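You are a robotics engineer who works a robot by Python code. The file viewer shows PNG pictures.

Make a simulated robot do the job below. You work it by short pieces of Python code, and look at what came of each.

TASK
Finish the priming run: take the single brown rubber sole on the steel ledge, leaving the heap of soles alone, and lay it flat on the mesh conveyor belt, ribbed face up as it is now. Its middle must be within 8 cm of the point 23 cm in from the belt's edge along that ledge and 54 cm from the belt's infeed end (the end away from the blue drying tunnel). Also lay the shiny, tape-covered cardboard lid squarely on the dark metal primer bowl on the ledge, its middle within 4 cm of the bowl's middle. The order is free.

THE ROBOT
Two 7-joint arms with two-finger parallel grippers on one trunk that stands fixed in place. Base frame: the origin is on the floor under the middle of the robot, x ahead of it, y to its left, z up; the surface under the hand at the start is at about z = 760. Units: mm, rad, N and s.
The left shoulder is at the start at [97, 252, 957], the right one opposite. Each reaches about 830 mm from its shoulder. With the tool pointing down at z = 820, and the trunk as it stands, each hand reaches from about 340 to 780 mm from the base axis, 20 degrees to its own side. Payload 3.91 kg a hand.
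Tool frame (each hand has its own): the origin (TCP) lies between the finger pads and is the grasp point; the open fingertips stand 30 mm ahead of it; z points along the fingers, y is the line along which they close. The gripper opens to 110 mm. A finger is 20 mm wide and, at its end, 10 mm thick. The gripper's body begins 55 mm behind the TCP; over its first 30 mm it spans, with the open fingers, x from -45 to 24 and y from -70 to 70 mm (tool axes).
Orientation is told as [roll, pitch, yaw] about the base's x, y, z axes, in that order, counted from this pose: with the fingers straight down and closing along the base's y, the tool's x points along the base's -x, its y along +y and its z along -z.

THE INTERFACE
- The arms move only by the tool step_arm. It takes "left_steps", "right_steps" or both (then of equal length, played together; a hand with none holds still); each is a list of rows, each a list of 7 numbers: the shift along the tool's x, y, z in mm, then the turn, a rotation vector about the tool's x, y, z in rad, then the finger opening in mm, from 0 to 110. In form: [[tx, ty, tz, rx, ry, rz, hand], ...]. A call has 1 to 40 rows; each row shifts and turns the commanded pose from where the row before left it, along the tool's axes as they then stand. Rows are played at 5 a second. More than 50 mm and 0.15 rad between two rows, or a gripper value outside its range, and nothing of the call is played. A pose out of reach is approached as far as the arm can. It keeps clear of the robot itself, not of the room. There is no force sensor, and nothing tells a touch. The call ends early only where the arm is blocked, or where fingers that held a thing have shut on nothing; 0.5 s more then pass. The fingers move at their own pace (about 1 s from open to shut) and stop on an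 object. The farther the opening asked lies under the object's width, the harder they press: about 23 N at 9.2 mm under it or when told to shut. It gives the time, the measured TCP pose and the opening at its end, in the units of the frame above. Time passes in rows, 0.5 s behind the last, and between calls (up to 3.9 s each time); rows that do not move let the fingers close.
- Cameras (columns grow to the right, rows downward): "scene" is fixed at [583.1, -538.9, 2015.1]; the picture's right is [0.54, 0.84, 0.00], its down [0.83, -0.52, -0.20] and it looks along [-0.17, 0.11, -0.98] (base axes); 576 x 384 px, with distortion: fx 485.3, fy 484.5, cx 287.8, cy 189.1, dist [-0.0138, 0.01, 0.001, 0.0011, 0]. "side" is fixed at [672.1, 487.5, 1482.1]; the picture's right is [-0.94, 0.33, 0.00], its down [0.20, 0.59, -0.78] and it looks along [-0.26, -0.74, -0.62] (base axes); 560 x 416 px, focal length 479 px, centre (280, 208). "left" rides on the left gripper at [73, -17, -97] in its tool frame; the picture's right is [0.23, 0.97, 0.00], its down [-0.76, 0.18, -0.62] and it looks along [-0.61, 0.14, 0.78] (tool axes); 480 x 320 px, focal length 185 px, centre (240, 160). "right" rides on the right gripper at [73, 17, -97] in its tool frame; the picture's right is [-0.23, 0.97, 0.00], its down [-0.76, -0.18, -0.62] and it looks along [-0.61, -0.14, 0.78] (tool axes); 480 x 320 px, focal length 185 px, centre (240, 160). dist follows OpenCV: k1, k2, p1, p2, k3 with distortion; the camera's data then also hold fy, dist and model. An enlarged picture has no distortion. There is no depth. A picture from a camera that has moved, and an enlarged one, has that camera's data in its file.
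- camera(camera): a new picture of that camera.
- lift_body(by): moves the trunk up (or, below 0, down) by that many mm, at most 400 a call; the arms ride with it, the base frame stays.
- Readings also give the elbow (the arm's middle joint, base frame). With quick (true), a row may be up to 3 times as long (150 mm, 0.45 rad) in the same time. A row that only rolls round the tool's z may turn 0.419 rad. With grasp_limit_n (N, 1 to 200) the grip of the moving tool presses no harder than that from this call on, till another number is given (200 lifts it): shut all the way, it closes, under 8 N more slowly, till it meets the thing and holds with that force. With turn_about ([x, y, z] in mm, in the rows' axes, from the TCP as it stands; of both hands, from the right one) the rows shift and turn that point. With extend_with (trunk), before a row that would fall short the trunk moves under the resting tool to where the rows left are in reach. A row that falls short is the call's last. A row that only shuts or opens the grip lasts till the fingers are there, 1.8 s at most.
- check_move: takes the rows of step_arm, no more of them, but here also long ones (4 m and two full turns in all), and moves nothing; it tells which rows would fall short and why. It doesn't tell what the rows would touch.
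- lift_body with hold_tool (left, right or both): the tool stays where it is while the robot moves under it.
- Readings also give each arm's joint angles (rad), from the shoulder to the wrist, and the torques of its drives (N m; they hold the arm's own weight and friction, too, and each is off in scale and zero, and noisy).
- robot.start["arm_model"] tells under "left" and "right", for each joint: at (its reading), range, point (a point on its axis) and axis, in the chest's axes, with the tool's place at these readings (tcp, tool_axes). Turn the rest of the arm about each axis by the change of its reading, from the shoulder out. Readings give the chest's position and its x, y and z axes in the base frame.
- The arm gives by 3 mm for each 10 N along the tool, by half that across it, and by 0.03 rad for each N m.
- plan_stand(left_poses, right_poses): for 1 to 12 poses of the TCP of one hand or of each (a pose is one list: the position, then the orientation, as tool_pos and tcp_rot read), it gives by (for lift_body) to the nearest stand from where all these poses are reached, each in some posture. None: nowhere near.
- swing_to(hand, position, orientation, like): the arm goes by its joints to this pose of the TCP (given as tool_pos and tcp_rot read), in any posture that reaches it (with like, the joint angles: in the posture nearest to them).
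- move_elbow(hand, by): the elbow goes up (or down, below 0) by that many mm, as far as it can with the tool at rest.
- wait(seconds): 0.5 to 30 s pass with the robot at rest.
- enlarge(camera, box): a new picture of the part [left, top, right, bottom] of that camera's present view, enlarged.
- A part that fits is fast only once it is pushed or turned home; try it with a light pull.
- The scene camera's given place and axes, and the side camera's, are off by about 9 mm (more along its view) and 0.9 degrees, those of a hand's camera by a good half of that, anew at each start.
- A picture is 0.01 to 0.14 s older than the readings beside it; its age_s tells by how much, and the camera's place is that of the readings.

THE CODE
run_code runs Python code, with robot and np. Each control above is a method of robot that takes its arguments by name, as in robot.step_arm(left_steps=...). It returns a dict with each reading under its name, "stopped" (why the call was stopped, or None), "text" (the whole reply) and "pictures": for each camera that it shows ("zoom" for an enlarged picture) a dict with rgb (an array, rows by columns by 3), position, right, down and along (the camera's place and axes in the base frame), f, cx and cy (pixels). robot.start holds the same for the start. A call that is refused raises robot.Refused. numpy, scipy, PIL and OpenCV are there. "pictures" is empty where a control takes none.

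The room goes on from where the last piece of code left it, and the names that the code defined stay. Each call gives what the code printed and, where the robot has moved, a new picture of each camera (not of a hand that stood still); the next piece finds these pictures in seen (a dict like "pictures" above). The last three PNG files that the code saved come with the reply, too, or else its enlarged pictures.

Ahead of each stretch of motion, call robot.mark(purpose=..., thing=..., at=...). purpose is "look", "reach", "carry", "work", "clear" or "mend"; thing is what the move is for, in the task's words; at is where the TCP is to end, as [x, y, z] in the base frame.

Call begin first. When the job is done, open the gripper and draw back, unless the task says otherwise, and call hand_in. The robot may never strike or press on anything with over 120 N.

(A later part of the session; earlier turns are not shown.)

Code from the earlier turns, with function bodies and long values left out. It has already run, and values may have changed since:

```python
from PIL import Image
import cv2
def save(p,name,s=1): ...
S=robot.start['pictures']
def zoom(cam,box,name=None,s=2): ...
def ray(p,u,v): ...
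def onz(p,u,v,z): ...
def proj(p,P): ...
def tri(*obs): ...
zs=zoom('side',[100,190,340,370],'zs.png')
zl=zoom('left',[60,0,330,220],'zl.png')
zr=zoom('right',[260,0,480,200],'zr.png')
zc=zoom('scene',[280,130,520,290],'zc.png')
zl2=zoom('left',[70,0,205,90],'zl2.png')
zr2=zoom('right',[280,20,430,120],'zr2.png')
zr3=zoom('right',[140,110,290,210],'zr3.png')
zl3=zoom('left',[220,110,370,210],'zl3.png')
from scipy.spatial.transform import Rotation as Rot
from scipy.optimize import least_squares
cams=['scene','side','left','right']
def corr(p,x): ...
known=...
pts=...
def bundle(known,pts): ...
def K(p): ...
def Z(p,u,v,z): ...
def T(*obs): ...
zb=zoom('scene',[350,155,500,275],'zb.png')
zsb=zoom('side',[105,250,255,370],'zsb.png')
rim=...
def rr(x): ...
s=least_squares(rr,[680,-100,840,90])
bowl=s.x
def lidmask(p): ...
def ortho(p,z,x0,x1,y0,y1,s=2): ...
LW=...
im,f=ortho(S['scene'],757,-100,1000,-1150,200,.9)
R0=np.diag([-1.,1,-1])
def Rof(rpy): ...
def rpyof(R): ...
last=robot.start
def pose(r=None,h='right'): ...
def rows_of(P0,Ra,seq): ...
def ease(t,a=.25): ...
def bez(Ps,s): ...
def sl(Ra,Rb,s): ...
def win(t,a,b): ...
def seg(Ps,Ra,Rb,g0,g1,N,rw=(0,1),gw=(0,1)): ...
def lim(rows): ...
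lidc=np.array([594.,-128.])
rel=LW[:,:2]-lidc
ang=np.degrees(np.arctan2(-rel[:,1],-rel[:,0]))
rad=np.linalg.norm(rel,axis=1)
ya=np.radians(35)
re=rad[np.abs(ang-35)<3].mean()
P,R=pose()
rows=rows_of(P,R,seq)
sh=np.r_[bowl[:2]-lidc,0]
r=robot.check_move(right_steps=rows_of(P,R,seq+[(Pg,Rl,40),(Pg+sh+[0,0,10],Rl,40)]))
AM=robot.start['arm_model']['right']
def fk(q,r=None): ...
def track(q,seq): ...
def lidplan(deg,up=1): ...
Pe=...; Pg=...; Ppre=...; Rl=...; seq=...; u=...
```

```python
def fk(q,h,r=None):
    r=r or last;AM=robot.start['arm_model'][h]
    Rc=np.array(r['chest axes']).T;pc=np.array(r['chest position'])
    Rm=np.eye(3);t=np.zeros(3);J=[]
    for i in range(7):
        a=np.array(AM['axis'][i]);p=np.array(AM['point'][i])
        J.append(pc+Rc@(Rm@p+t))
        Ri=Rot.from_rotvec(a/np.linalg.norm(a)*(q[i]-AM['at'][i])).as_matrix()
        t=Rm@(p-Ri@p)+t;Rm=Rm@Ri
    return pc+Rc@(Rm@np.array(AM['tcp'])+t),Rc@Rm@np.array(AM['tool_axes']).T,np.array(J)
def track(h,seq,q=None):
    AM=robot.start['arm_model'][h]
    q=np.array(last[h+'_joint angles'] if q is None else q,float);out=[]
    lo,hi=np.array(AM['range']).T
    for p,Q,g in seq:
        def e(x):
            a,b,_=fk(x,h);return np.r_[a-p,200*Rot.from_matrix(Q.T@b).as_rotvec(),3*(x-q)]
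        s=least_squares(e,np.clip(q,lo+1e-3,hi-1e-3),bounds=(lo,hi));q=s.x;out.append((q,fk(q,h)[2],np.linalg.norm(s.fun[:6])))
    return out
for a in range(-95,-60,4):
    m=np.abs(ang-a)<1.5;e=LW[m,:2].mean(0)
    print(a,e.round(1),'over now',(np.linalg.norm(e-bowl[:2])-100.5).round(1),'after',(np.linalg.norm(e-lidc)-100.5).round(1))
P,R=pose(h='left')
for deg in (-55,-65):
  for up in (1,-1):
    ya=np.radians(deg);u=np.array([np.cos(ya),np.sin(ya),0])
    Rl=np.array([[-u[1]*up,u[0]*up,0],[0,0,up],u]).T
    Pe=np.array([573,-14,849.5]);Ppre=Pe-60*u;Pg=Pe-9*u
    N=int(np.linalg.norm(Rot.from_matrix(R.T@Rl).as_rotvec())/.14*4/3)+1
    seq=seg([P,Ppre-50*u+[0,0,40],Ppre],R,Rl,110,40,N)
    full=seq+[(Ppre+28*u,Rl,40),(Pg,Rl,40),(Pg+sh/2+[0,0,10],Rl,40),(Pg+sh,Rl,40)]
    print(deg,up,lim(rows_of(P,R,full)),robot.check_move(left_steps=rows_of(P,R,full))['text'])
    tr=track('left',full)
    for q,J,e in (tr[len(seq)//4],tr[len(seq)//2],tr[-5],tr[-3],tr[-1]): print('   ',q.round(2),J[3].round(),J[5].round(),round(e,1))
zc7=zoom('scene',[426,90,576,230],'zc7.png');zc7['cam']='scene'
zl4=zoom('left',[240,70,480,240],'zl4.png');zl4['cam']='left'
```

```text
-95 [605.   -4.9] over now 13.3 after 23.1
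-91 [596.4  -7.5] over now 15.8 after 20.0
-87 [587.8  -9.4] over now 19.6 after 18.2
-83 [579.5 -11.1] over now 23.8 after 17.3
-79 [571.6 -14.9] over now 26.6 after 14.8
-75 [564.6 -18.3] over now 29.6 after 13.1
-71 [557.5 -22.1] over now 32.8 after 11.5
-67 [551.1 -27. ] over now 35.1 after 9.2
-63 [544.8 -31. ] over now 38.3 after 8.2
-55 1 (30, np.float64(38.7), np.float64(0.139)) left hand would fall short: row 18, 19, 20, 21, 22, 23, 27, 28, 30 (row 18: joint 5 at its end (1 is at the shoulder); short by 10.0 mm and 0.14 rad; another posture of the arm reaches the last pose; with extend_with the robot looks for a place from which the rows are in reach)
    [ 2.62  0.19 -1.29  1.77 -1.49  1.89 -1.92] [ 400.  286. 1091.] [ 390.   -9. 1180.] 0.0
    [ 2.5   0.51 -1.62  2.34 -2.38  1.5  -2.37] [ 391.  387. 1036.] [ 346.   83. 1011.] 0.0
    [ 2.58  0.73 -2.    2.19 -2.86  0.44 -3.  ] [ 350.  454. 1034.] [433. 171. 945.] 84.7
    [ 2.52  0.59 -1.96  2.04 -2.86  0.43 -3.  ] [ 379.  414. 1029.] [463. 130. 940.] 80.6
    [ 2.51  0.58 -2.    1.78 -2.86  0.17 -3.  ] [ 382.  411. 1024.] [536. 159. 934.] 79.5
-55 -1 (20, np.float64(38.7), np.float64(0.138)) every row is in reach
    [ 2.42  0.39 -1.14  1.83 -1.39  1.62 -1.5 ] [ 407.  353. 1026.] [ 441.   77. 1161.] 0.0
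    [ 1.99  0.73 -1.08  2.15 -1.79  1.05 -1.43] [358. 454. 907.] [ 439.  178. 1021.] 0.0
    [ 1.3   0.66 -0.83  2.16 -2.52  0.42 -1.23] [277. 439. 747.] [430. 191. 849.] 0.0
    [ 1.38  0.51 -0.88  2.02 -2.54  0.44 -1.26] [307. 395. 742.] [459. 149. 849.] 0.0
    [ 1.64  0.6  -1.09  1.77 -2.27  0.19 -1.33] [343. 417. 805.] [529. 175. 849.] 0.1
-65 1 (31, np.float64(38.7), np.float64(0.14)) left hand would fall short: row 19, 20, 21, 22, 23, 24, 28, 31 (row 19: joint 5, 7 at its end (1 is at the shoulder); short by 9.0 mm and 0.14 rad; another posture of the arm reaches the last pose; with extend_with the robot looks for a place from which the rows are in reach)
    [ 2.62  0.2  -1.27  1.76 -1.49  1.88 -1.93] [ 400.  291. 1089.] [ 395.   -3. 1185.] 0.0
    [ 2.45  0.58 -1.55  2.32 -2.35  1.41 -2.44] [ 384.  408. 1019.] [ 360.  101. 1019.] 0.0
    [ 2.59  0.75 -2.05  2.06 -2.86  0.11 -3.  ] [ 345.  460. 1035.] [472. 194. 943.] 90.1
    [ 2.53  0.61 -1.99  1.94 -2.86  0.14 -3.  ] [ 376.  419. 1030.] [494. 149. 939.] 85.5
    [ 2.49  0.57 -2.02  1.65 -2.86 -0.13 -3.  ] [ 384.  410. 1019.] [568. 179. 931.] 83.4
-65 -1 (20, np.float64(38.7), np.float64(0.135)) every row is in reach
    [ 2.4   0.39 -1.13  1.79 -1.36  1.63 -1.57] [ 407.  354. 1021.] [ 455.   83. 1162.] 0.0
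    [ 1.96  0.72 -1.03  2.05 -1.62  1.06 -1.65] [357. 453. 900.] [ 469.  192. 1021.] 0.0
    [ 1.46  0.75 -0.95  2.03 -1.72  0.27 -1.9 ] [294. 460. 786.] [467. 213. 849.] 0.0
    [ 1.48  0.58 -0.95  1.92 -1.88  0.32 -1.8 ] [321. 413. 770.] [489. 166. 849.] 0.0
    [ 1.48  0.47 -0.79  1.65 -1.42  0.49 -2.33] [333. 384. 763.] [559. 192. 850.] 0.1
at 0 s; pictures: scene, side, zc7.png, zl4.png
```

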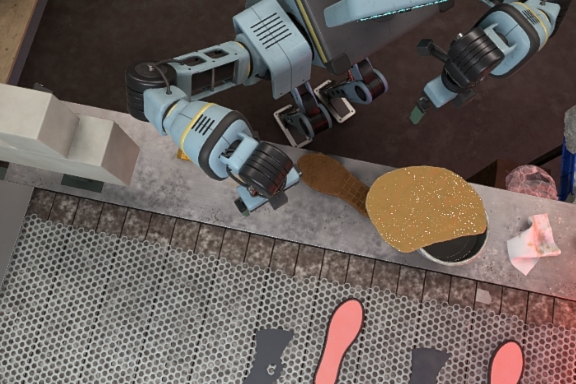

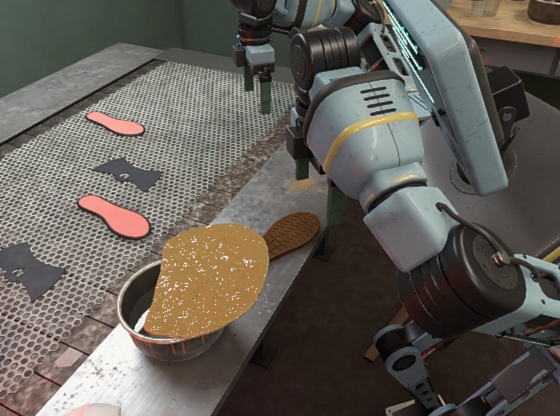

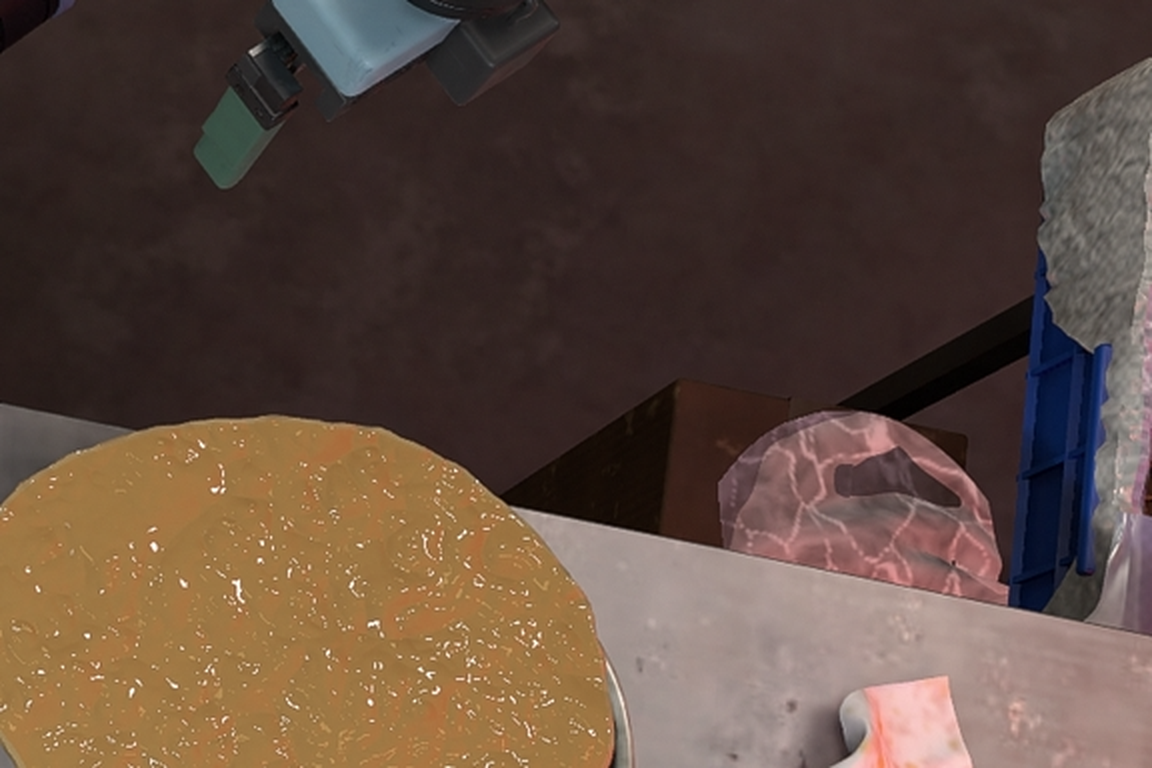

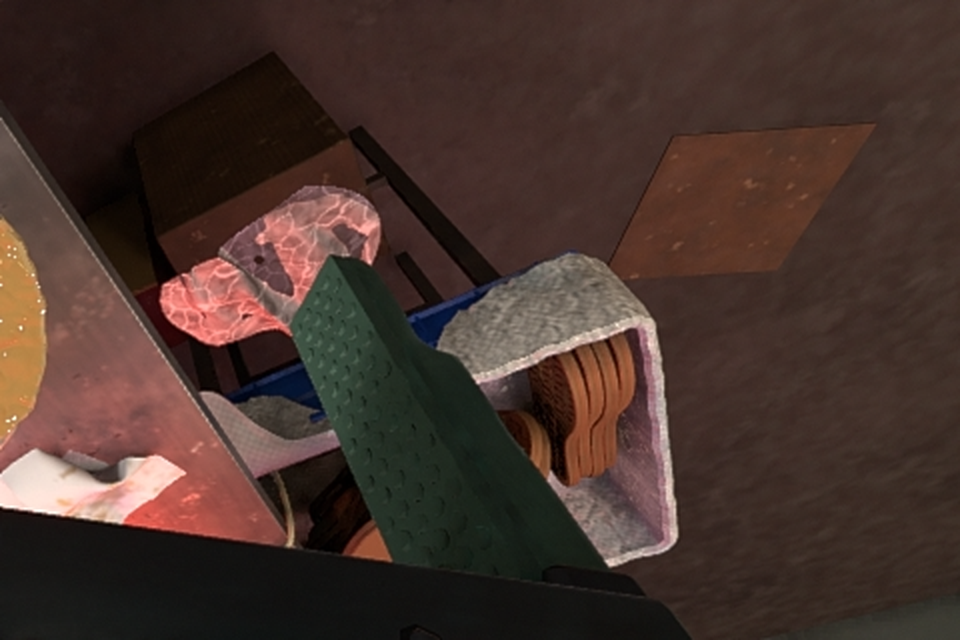

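```python
print('bag',T((zc7,895,478),(zl4,348,238)))
print('box',T((zc7,678,379),(zl4,350,137)))
print('crate',T((zc7,1047,122),(zl4,578,254)),T((zc7,1085,572),(zl4,312,418)))
ze1=zoom('scene',[440,160,500,200],'ze1.png');ze1['cam']='scene'
ze2=zoom('side',[190,285,270,345],'ze2.png');ze2['cam']='side'
ze3=zoom('left',[185,110,275,170],'ze3.png');ze3['cam']='left'
for p in (ze1,ze2,ze3):
    print([ (2*proj(K(p),[575,-13,z])).round() for z in (846,852)])
```

```text
bag (array([735.2, 439.4, 346.5]), [6.6, 6.6])
box (array([605.5, 368.6, 346.4]), [1.5, 1.5])
crate (array([598.2, 529.2, 566.5]), [0.6, 0.6]) (array([803.7, 323.3, 641.6]), [1.9, 1.9])
[array([319., 288.]), array([336., 277.])]
[array([676., 458.]), array([672., 426.])]
[array([546., 414.]), array([546., 432.])]
at 0 s; pictures: ze1.png, ze2.png, ze3.png
```

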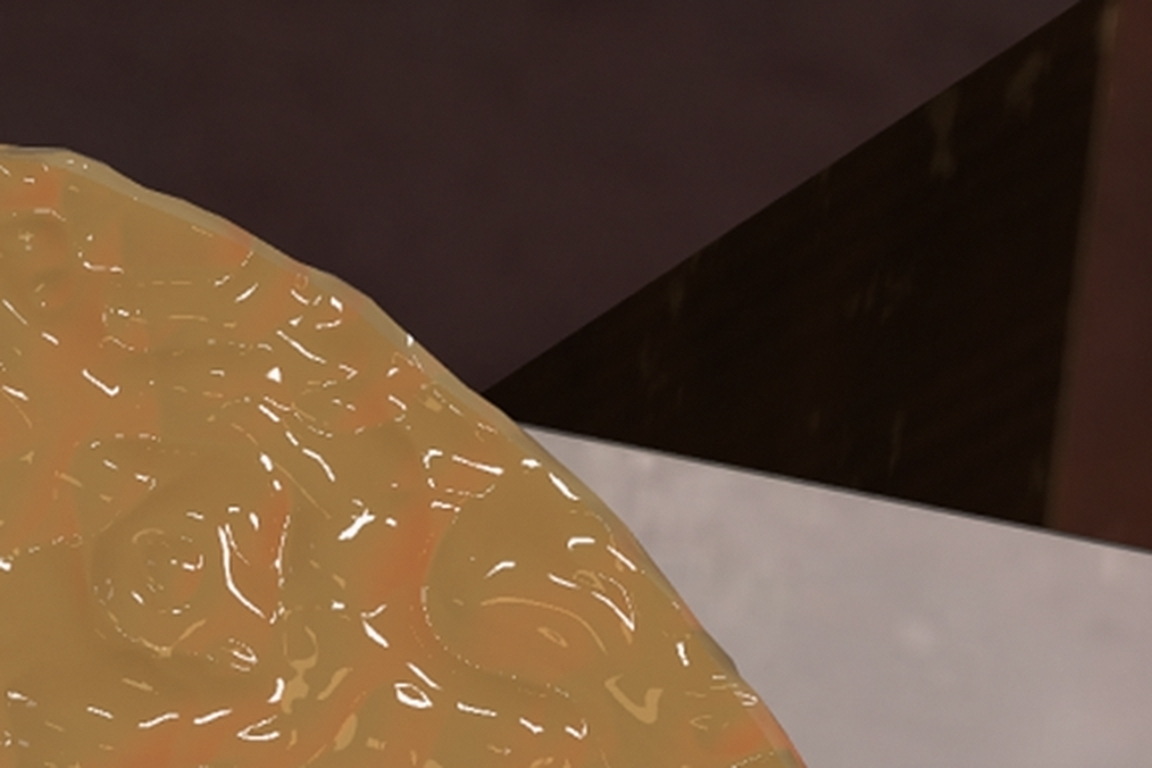

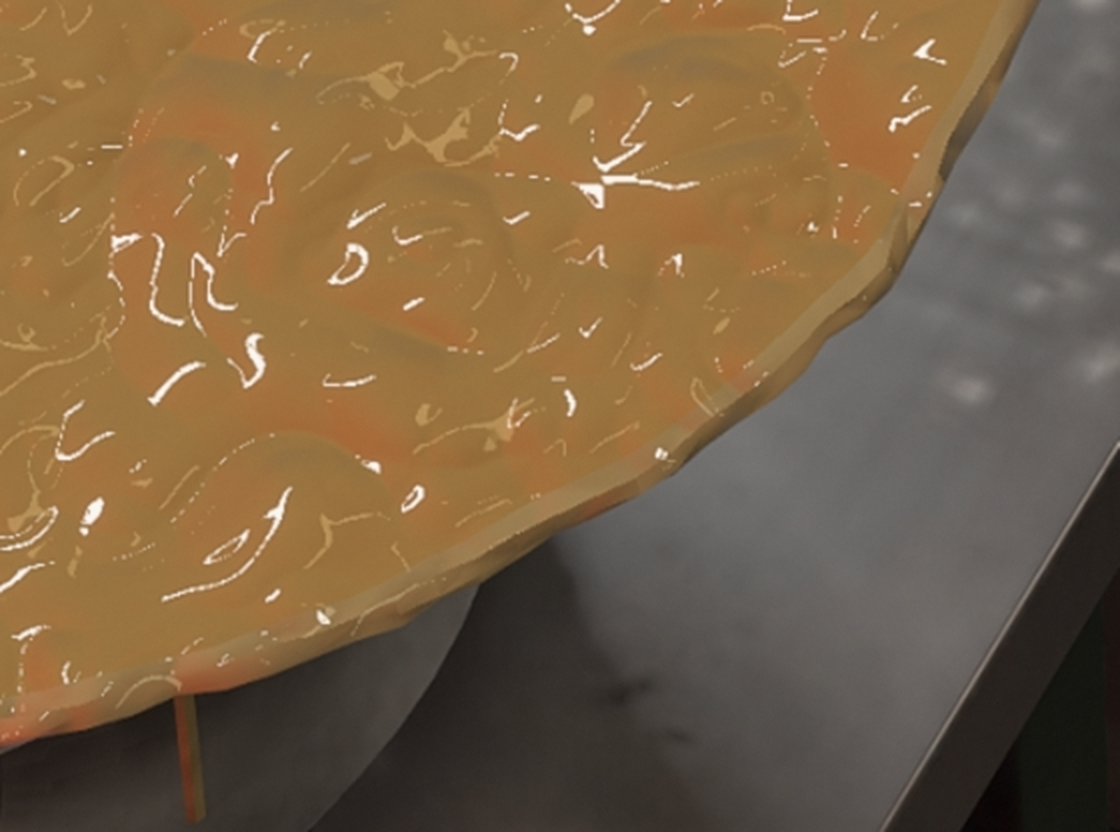

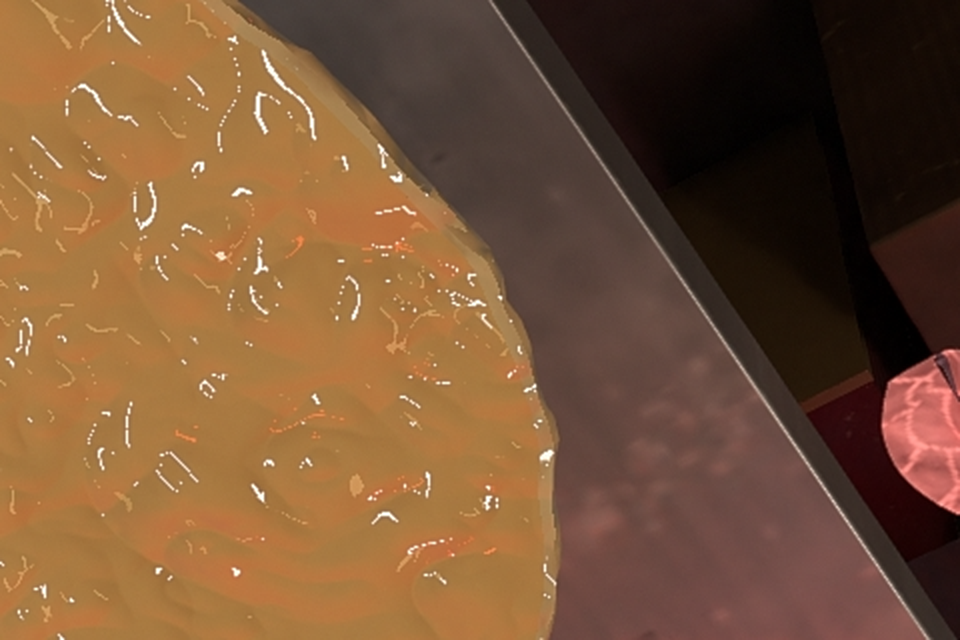

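```python
ya=np.radians(-68);u=np.array([np.cos(ya),np.sin(ya),0])
Rl=np.array([[u[1],-u[0],0],[0,0,-1],u]).T
Pe=np.array([573,-14,848.5]);Ppre=Pe-58*u
P,R=pose(h='left')
seq=seg([P,Ppre-45*u+[0,0,40],Ppre],R,Rl,110,40,17,gw=(0,.8))
rows=rows_of(P,R,seq);print(lim(rows))
chk=robot.check_move(left_steps=rows)['text'];print(chk)
def show(r,h):
    print(r['stopped'],r['time_s']);print({k:v for k,v in r.items() if k.startswith(h) or k.startswith('chest p')})
if 'every row' in chk:
    robot.mark(purpose='reach',thing='cardboard lid',at=[float(v) for v in Pe-9*u])
    last=robot.step_arm(left_steps=rows);show(last,'left');print(rpyof(Rl),Ppre)
    za=zoom('left',[120,60,360,220],'za.png');za['cam']='left'
    zb2=zoom('side',[160,260,340,395],'zb2.png');zb2['cam']='side'
    zb3=zoom('scene',[410,130,530,210],'zb3.png');zb3['cam']='scene'
```

```text
(17, np.float64(30.7), np.float64(0.126))
every row is in reach
None 3.8
{'left_tool_pos': [552.8, 37.4, 850.3], 'left_tcp_rot': [-1.57, -0.006, 0.381], 'left_finger_gap': 39.8, 'left_joint angles': [1.457, 0.726, -0.934, 1.984, -1.45, 0.316, -2.168], 'left_joint torques': [20.85, 3.49, 7.86, 4.91, 0.21, -1.23, -0.07], 'left_elbow': [298.1, 456.7, 783.8], "left joints allow a turn about the tool's z of": [0.873, -6.283], 'chest position': [80.0, 0.0, 969.7]}
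[-1.571  0.     0.384] [551.273  39.777 848.5  ]
at 4 s; pictures: scene, left, side, za.png, zb2.png, zb3.png
```

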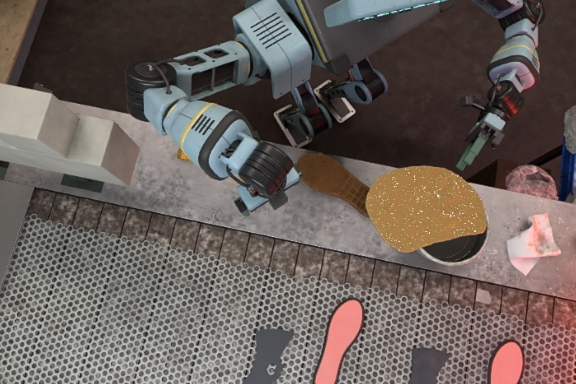

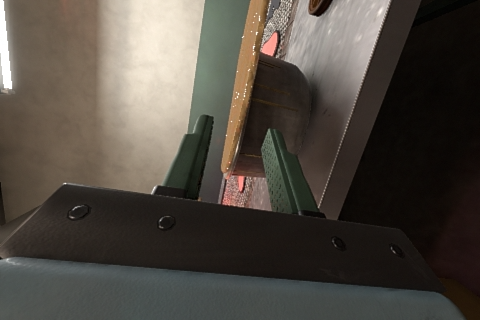

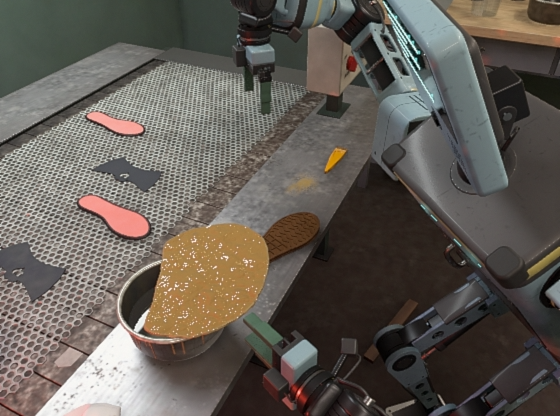

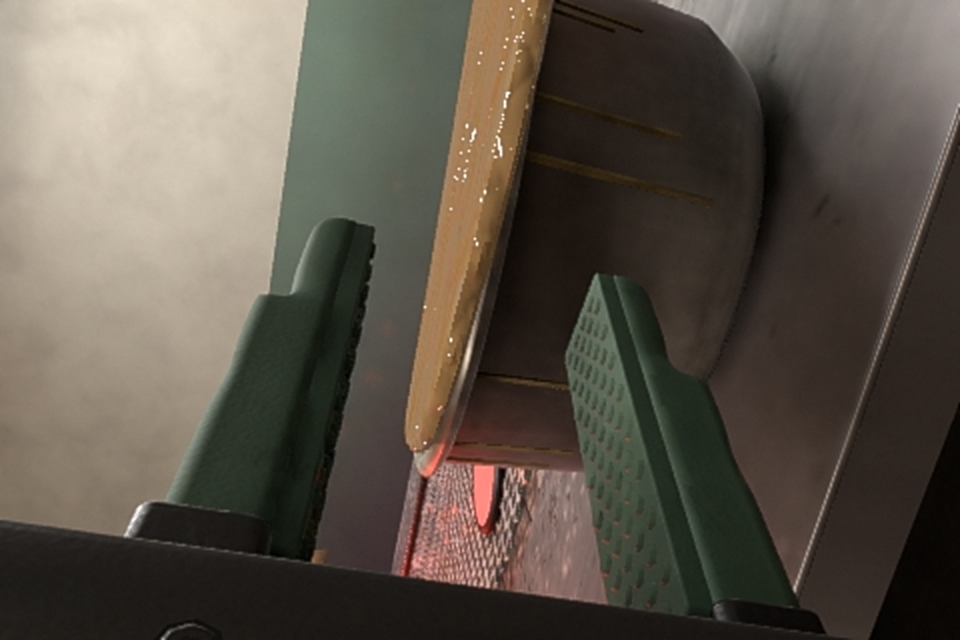

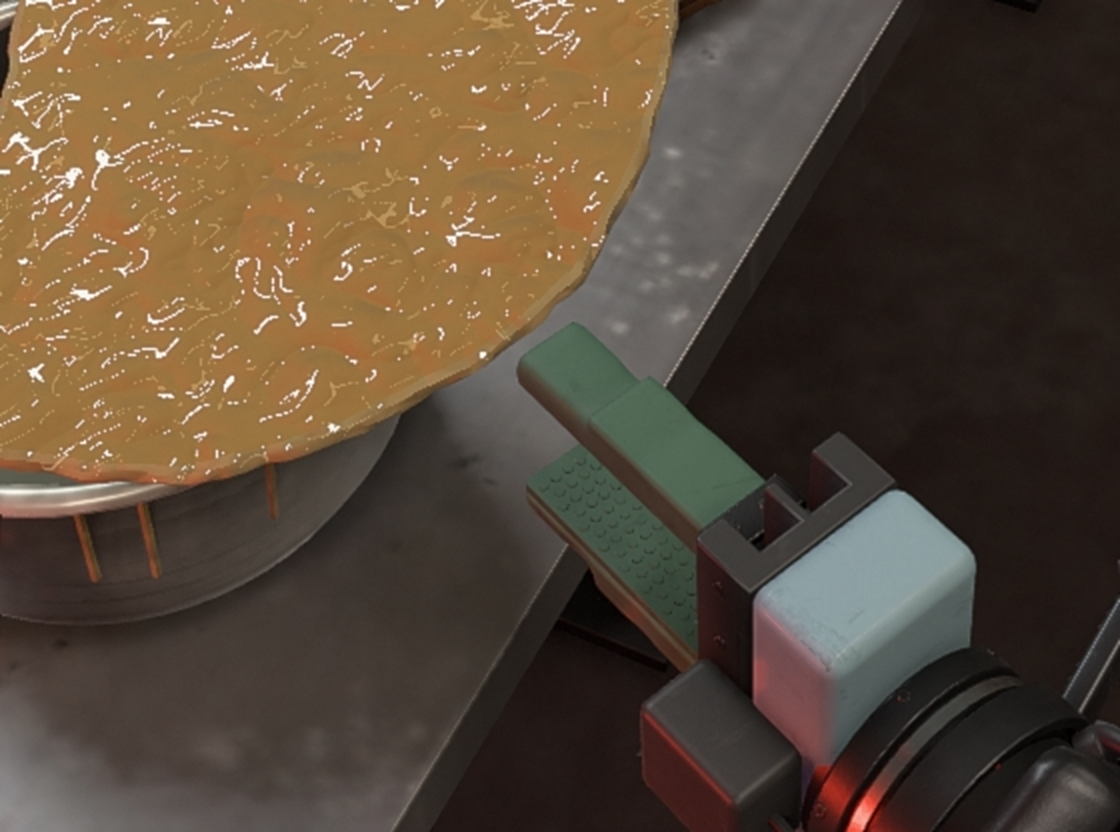

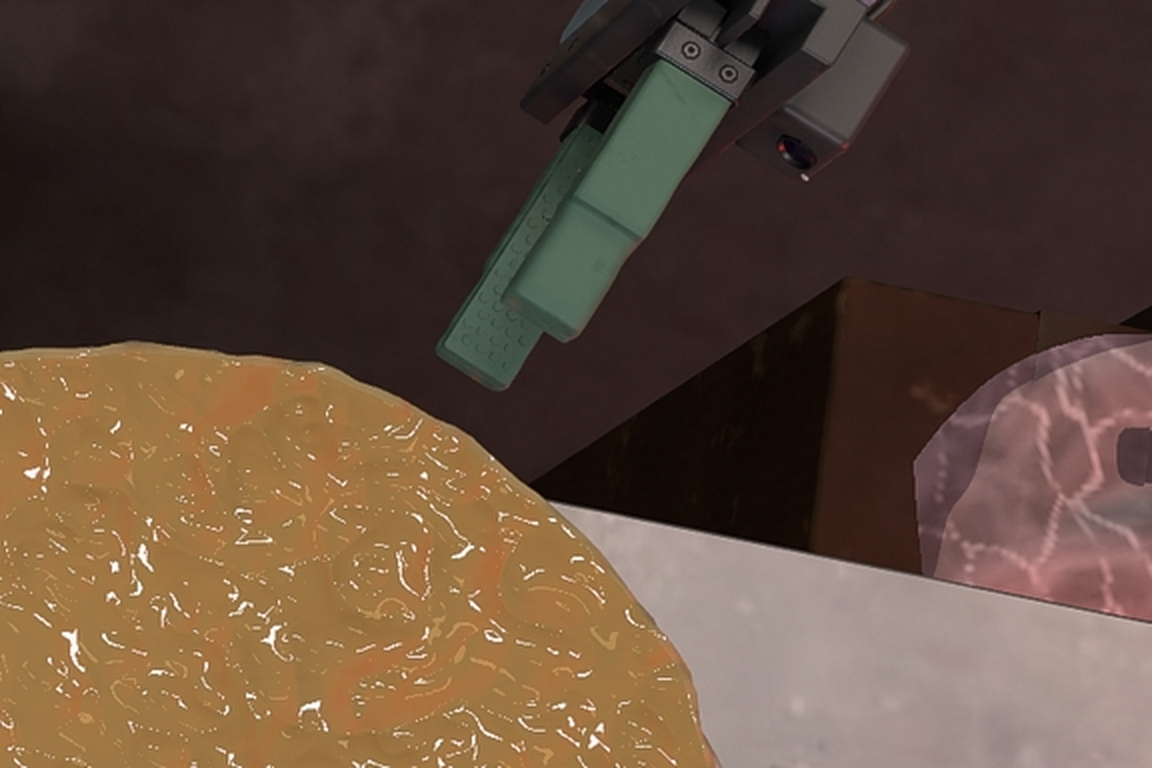

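```python
print('fk start',fk(robot.start['left_joint angles'],'left',robot.start)[0],'fk now',fk(last['left_joint angles'],'left')[0],rpyof(fk(last['left_joint angles'],'left')[1]))
P,R=pose(h='left');print('from cam',za['position']-R@[73,-17,-97])
r=robot.camera(camera='left');print({k:v for k,v in r.items() if k!='pictures'})
for nm,t in (('lower far',[-10,20,30]),('lower near',[10,20,30]),('upper near',[10,-20,30])):
    X=P+R@t;print(nm,X,[(2*proj(K(p),X)).round() for p in (za,zb2,zb3)])
print('lower far tri',T((za,565,360),(zb2,527,487),(zb3,497,381)))
print('lower near tri',T((za,597,274),(zb3,441,345)))
print('drip end',T((za,712,203),(zb2,273,518)),T((za,682,136),(zb2,273,518)))
im=cv2.resize(za['rgb'],None,fx=3,fy=3,interpolation=cv2.INTER_CUBIC)
m=(ang>-110)&(ang<-40)
for w in LW[m][::6]:
    for z,c in ((845.5,(255,0,0)),(851.5,(0,255,0))):
        cv2.circle(im,tuple((3*proj(K(za),[w[0],w[1],z])).astype(int).tolist()),2,c,-1)
for a in np.radians(np.arange(60,200,4)):
    cv2.circle(im,tuple((3*proj(K(za),[bowl[0]+100*np.cos(a),bowl[1]+100*np.sin(a),bowl[2]])).astype(int).tolist()),2,(0,255,255),-1)
cv2.circle(im,tuple((3*proj(K(za),Pe)).astype(int).tolist()),4,(255,255,0),-1)
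Image.fromarray(im).save('ov.png')
```

```text
fk start [ 429.083  -40.756 1066.623] fk now [550.924  38.611 848.811] [-1.569 -0.003  0.383]
from cam [552.524  38.151 849.061]
{'stopped': None, 'text': 'taken', 'taken': ''}
lower far [573.344  13.329 830.336] [array([546., 351.]), array([525., 468.]), array([501., 389.])]
lower near [554.778   5.892 830.216] [array([577., 263.]), array([583., 427.]), array([436., 347.])]
upper near [554.567   5.773 870.216] [array([357., 216.]), array([577., 330.]), array([489., 305.])]
lower far tri (array([572.4,  15.6, 826.2]), [0.5, 1.5, 1.3])
lower near tri (array([554.7,   8.4, 826.7]), [0.6, 0.6])
drip end (array([625.8, -73.9, 753.8]), [19.8, 19.8]) (array([617.5, -74.6, 766.6]), [31.4, 31.4])
at 4 s; pictures: ov.png
```

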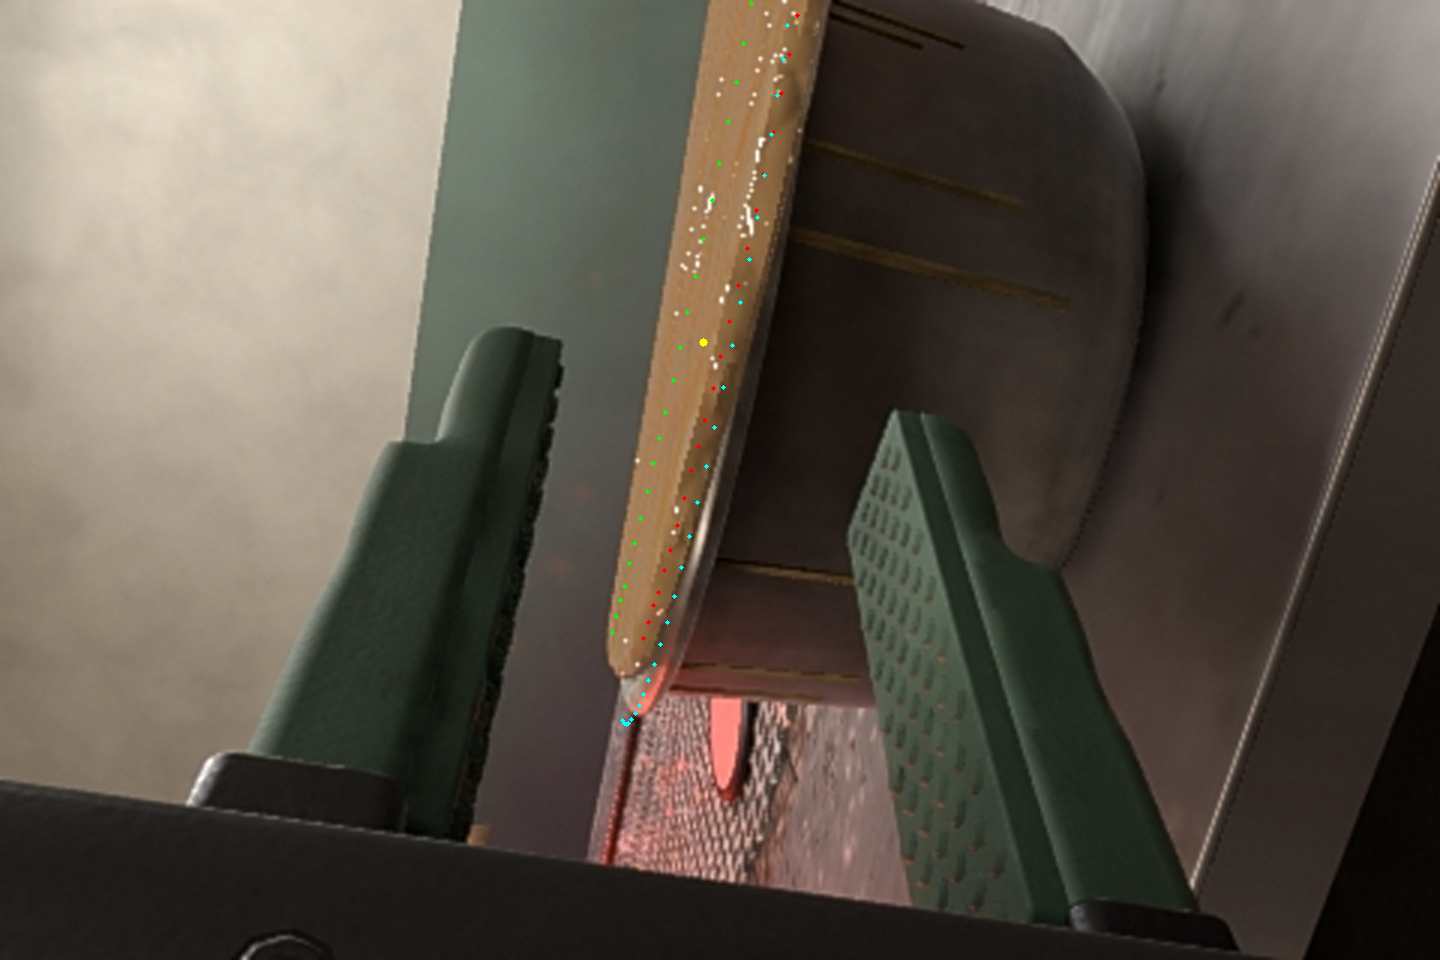

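```python
camoff={'left':np.array([73,-17,-97.]),'right':np.array([73,17,-97.])}
def best(r,h,p):
    P,R=pose(r,h);a,b,_=fk(r[h+'_joint angles'],h,r)
    return (P+a+(p['position']-R@camoff[h]))/3,R
shots={'L0':best(robot.start,'left',zl),'R0':best(robot.start,'right',zr),'L1':best(last,'left',za)}
for q in (zl,zl2,zl3,zl4,ze3): q['shot']='L0'
for q in (zr,zr2,zr3): q['shot']='R0'
za['shot']='L1'
kn=[]
for p,u_,v_,X,s in known:
    sh_='L0' if X[1]>-200 else 'R0';P0_=np.array([430.3,-39.5,1065.9] if sh_=='L0' else [398.1,-445.4,1041.4])
    kn.append((p,u_,v_,sh_,R0@(np.array(X)-P0_),s*.7))
kn+=[(za,565,360,'L1',[-10,20,30],.5),(za,597,274,'L1',[10,20,30],.5),(za,373,226,'L1',[10,-20,30],.5),
(zb2,527,487,'L1',[-10,20,30],.5),(zb3,497,381,'L1',[-10,20,30],.7),(zb3,441,345,'L1',[10,20,30],.7)]
pts['st4']=[(za,821,208),(ze2,625,690),(ze3,436,158)]
pts['dripA']=[(zs,343,758),(zb2,95,582)] if 0 else pts['st4']
del pts['dripA']
def Kx(p,C,D):
    q=p
    if 'shot' in p:
        q=dict(p);P,R=shots[p['shot']];q['position']=P+D[p['shot']]+R@camoff[p['cam']]
    return corr(q,C[p['cam']])
def bundle2():
    names=list(pts);sn=list(shots);ns=3*len(sn)
    P0=np.array([T(*pts[n])[0] for n in names])
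    def un(x): return {c:x[6*i:6*i+6] for i,c in enumerate(cams)},dict(zip(sn,x[24:24+ns].reshape(-1,3))),x[24+ns:].reshape(-1,3)
    def res(x):
        C,D,P=un(x);r=[]
        for c in cams:
            k=1 if c in('scene','side') else .55
            r+=list(C[c][:3]/(np.array([5,5,12])*k))+list(C[c][3:]/(0.009*k))
        r+=list(x[24:24+ns]/.6)
        cache={}
        def e(p,u,v,X,s):
            if id(p) not in cache: cache[id(p)]=Kx(p,C,D)
            q=cache[id(p)];d=(np.array(X)-q['position'])@q['along']
            return list((proj(q,X)-[u/2,v/2])*d/q['f']/s)
        for p,u,v,s_,t,s in kn: r+=e(p,u,v,shots[s_][0]+D[s_]+shots[s_][1]@np.array(t,float),s)
        for n,X in zip(names,P):
            for p,u,v in pts[n]: r+=e(p,u,v,X,.8)
        return np.array(r)
    sol=least_squares(res,np.r_[np.zeros(24+ns),P0.ravel()],x_scale=np.r_[np.tile([1,1,1,.001,.001,.001],4),np.ones(ns+P0.size)])
    C,D,P=un(sol.x);return C,D,dict(zip(names,P)),sol
C,D,PP,sol=bundle2()
def K(p): return Kx(p,C,D)
print(C,D);print({k:v.round(1) for k,v in PP.items()});print(np.abs(sol.fun).max(),sol.fun.std())
s=least_squares(rr,[680,-100,840,90]);bowl=s.x;print('bowl',bowl,s.fun.std())
print('tcp',shots['L1'][0]+D['L1'])
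print('edge notch',T((ze1,335,276),(ze2,672,462),(ze3,556,430)))
LW=np.array([onz(K(zb),a,b,848) for a,b in lidmask(zb)]);M=cv2.moments(LW[:,:2].astype(np.float32));print(M['m10']/M['m00'],M['m01']/M['m00'])
im=cv2.resize(za['rgb'],None,fx=3,fy=3,interpolation=cv2.INTER_CUBIC)
for w in LW[m][::6]:
    for z,c in ((845,(255,0,0)),(851,(0,255,0))):
        cv2.circle(im,tuple((3*proj(K(za),[w[0],w[1],z])).astype(int).tolist()),2,c,-1)
for a in np.radians(np.arange(60,200,4)):
    cv2.circle(im,tuple((3*proj(K(za),[bowl[0]+100*np.cos(a),bowl[1]+100*np.sin(a),bowl[2]])).astype(int).tolist()),2,(0,255,255),-1)
Image.fromarray(im).save('ov.png')
Pn=shots['L1'][0]+D['L1'];loc=(LW-Pn)@shots['L1'][1]
for x in(-10,0,10):
    k=(np.abs(loc[:,0]-x)<1.5)&(loc[:,2]<120);print(x,loc[k,2].mean())
print('bowl in tool',(bowl[:3]-Pn)@shots['L1'][1])
```

```text
{'scene': array([ 5.73 , -0.154,  7.732,  0.013,  0.012,  0.011]), 'side': array([ 1.007,  4.51 ,  2.726,  0.003, -0.002,  0.013]), 'left': array([ 1.762, -2.574,  8.861, -0.007, -0.008,  0.005]), 'right': array([-1.324,  2.23 , 11.691, -0.002,  0.   ,  0.008])} {'L0': array([ 0.07 , -0.494,  0.079]), 'R0': array([0.379, 0.051, 0.224]), 'L1': array([-0.487,  0.333, -0.229])}
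{'r0c1': array([ 425.1, -260.6,  771.6]), 'r0c2': array([ 416.4, -239.5,  771.4]), 'r1c1': array([ 439.7, -254.3,  771.7]), 'r1c2': array([ 431.5, -234.8,  771.5]), 'r2c1': array([ 455.9, -247.1,  772.2]), 'r2c2': array([ 449. , -229.7,  771.5]), 'r3c1': array([ 472.1, -240.5,  772.7]), 'r3c2': array([ 465.7, -224.5,  772.7]), 'r4c1': array([ 486. , -235. ,  773.7]), 'r4c2': array([ 480. , -219.3,  773.3]), 'toe1': array([ 316.5, -299.4,  771.5]), 'toe2': array([ 369.6, -275.3,  771.7]), 'st1': array([ 455.1, -182.8,  761.5]), 'st2': array([ 481.6, -272.2,  763.6]), 'st3': array([ 465.7, -282.4,  762.6]), 'bk1': array([ 619.6, -636.6,  757.6]), 'bk2': array([ 676. , -558.1,  757.6]), 'bk3': array([ 702.9, -662. ,  757.7]), 'bk4': array([ 709.1, -745.8,  758.9]), 'st4': array([574.4, -45.7, 763.4])}
2.93509304626817 0.6841609715558075
bowl [ 662.677 -103.299  842.966   94.858] 0.5178157274601498
tcp [551.596  38.386 849.162]
edge notch (array([574.9, -13.3, 851.6]), [0.5, 1.7, 1.9])
594.6308183170162 -130.1303554295661
-10 56.24827787511045
0 56.345569348925075
10 57.011710063508254
bowl in tool [-50.392   6.361 172.836]
at 4 s; pictures: ov.png
```

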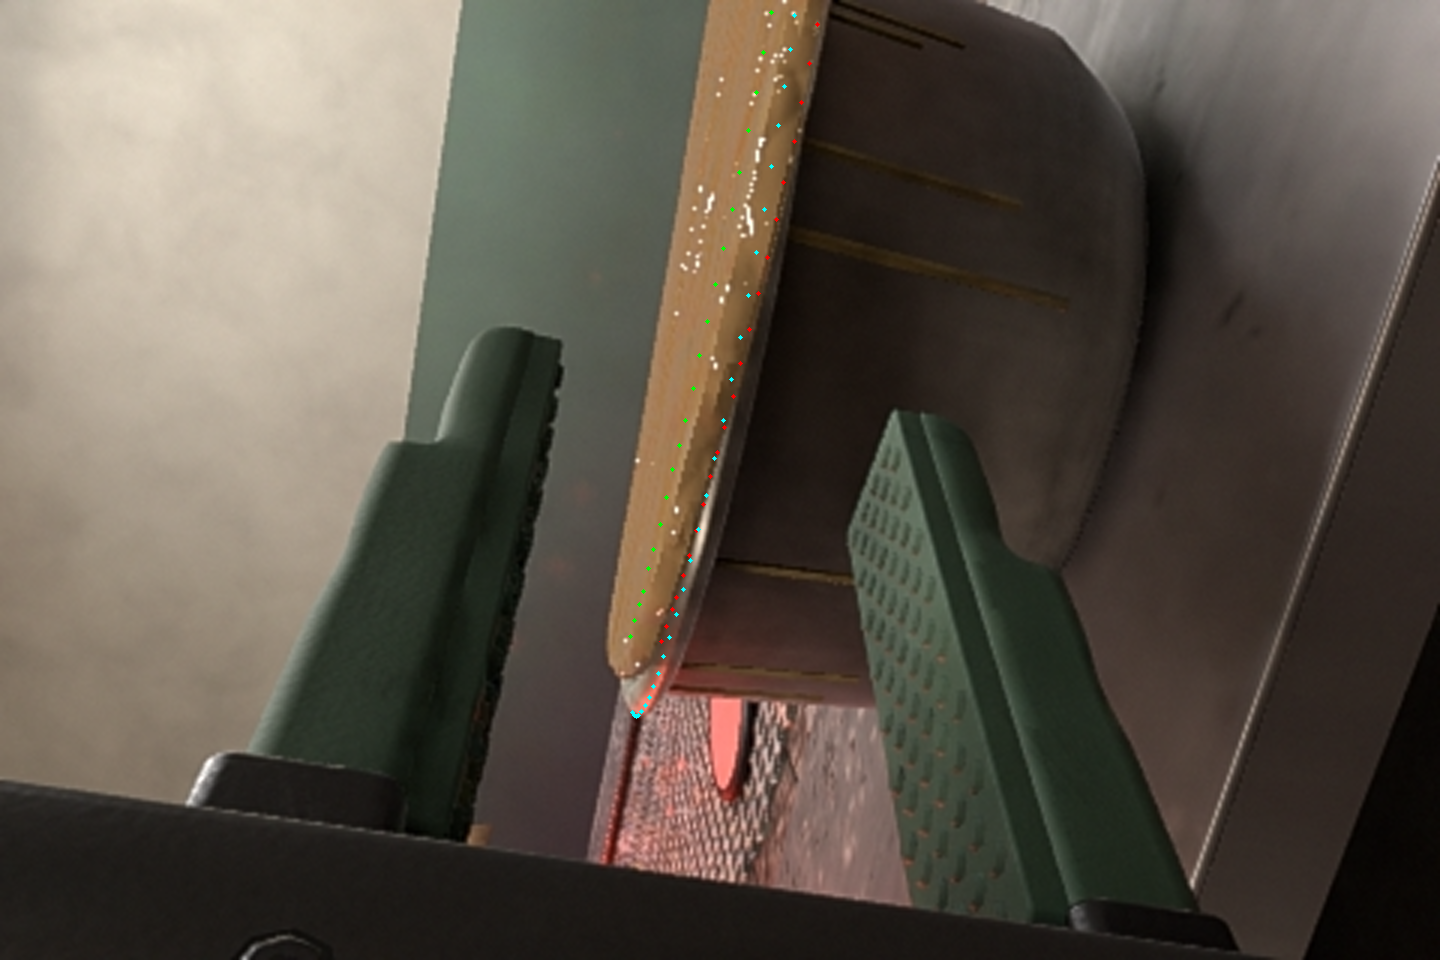

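```python
Pn,Rn=shots['L1'][0]+D['L1'],shots['L1'][1]
Pg=Pn+Rl@[3,0,48]
robot.mark(purpose='reach',thing='cardboard lid',at=[float(v) for v in Pg])
fr=np.diff([ease(i/6) for i in range(7)])
rows=[[3*f,0,48*f,0,0,0,g] for f,g in zip(fr,(40,36,32,28,24,24))]+[[0,0,0,0,0,0,0]]
last=robot.step_arm(left_steps=[[float(v) for v in r] for r in rows]);show(last,'left');print(Pg)
za2=zoom('left',[120,60,360,220],'za.png');za2['cam']='left'
zb2b=zoom('side',[100,200,340,380],'zb2.png');zb2b['cam']='side'
zb3b=zoom('scene',[350,145,530,265],'zb3.png');zb3b['cam']='scene'
```

```text
None 5.8
{'left_tool_pos': [566.5, -6.4, 850.4], 'left_tcp_rot': [-1.57, -0.004, 0.38], 'left_finger_gap': 5.2, 'left_joint angles': [1.532, 0.6, -1.011, 1.899, -1.637, 0.295, -2.005], 'left_joint torques': [23.61, 1.78, 7.88, 5.41, 0.1, -1.42, -0.02], 'left_elbow': [328.6, 417.6, 779.4], "left joints allow a turn about the tool's z of": [2.269, -5.411], 'chest position': [80.1, 0.0, 969.7]}
[566.795  -7.242 849.162]
at 6 s; pictures: scene, left, side, za.png, zb2.png, zb3.png
```

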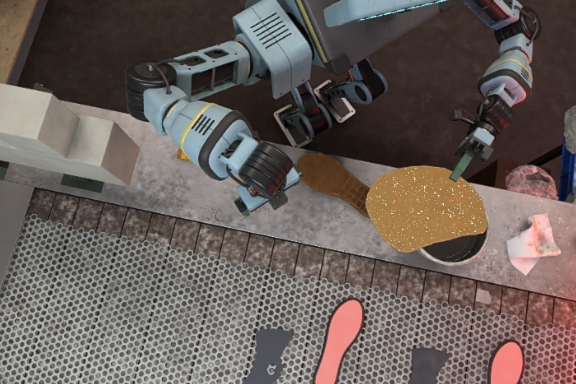

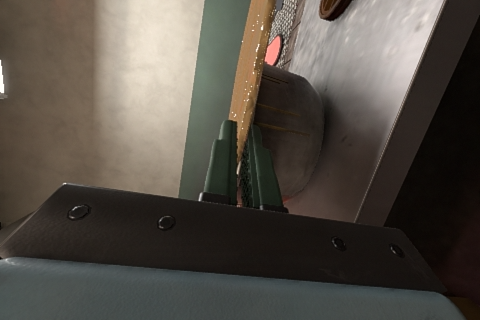

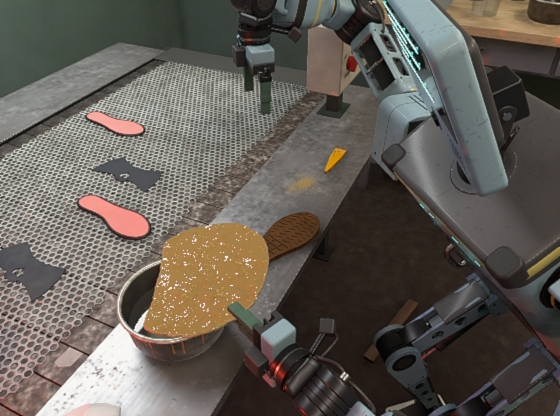

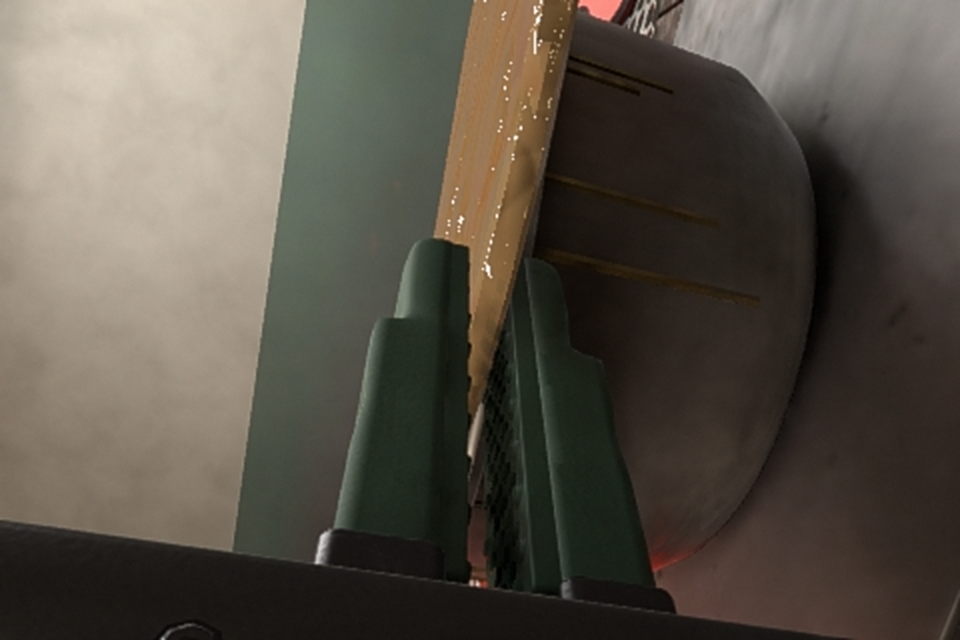

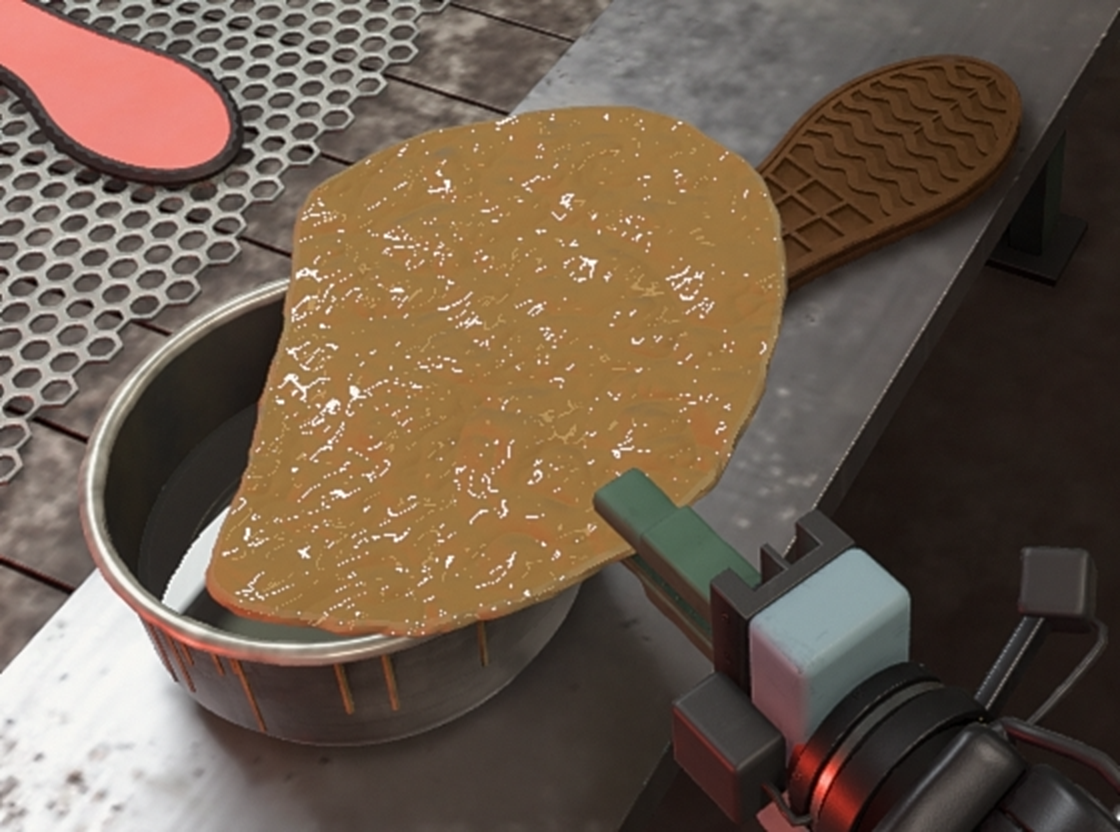

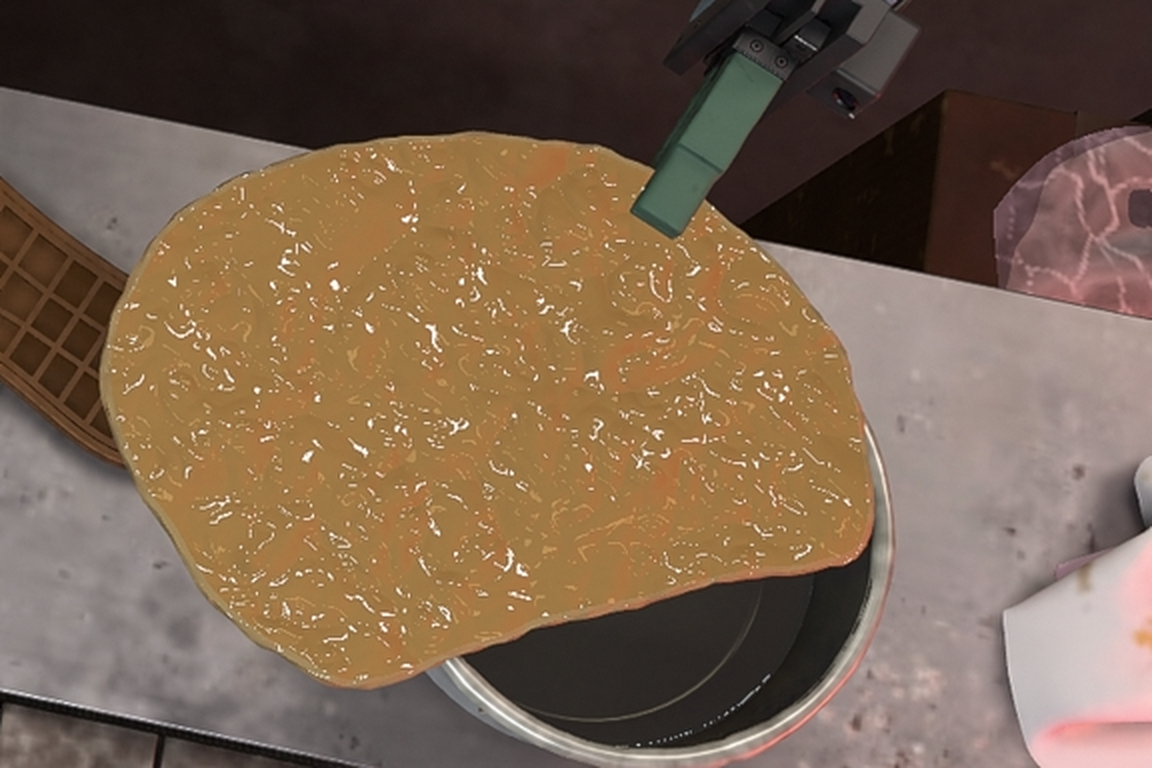

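```python
Pp=Pg+[72,37.5,-0.5]
seq=seg([Pg,Pg+[-3,5,34],Pp+[-3,6,34],Pp],Rl,Rl,0,0,13)
rows=rows_of(Pg,Rl,seq);print(lim(rows))
for q,_,_ in seq: print(q.round(1),[round(float(np.linalg.norm((q+Rl@[x,0,30])[:2]-bowl[:2])-99.5),1) for x in(-10,0,10)])
chk=robot.check_move(left_steps=rows)['text'];print(chk)
if 'every row' in chk:
    robot.mark(purpose='carry',thing='cardboard lid',at=[float(v) for v in Pp])
    last=robot.step_arm(left_steps=rows);show(last,'left');print(Pp)
    za2=zoom('left',[120,60,360,220],'za.png');za2['cam']='left'
    zb2b=zoom('side',[80,200,320,380],'zb2.png');zb2b['cam']='side'
    zb3b=zoom('scene',[360,160,540,280],'zb3.png');zb3b['cam']='scene'
```

```text
(13, np.float64(12.5), np.float64(0.0))
[566.7  -7.  850.7] [5.0, 9.5, 14.6]
[567.1  -5.9 855.2] [5.4, 9.8, 14.9]
[569.6  -3.3 861.6] [5.5, 9.6, 14.4]
[575.9   1.2 867.9] [4.8, 8.2, 12.4]
[584.7   6.8 872.1] [3.9, 6.4, 9.8]
[595.1  12.7 874.2] [3.8, 5.2, 7.4]
[606.1  18.5 874.1] [4.7, 4.9, 6.0]
[616.8  23.7 871.9] [6.5, 5.6, 5.6]
[626.4  27.8 867.5] [8.7, 6.8, 5.8]
[633.8  30.3 861.1] [10.4, 7.8, 6.1]
[637.4  30.9 854.7] [10.7, 7.8, 5.7]
[638.6  30.5 850.2] [10.3, 7.3, 5.1]
[638.8  30.3 848.7] [10.0, 7.0, 4.8]
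every row is in reach
None 8.7
{'left_tool_pos': [638.8, 29.9, 848.0], 'left_tcp_rot': [-1.571, 0.003, 0.387], 'left_finger_gap': 5.1, 'left_joint angles': [1.506, 0.511, -0.819, 1.623, -1.23, 0.51, -2.48], 'left_joint torques': [25.35, 1.76, 7.57, 6.37, 0.47, -1.13, -0.05], 'left_elbow': [335.8, 396.5, 770.9], "left joints allow a turn about the tool's z of": [0.524, -6.283], 'chest position': [80.0, 0.0, 969.7]}
[638.795  30.258 848.662]
at 9 s; pictures: scene, left, side, za.png, zb2.png, zb3.png
```

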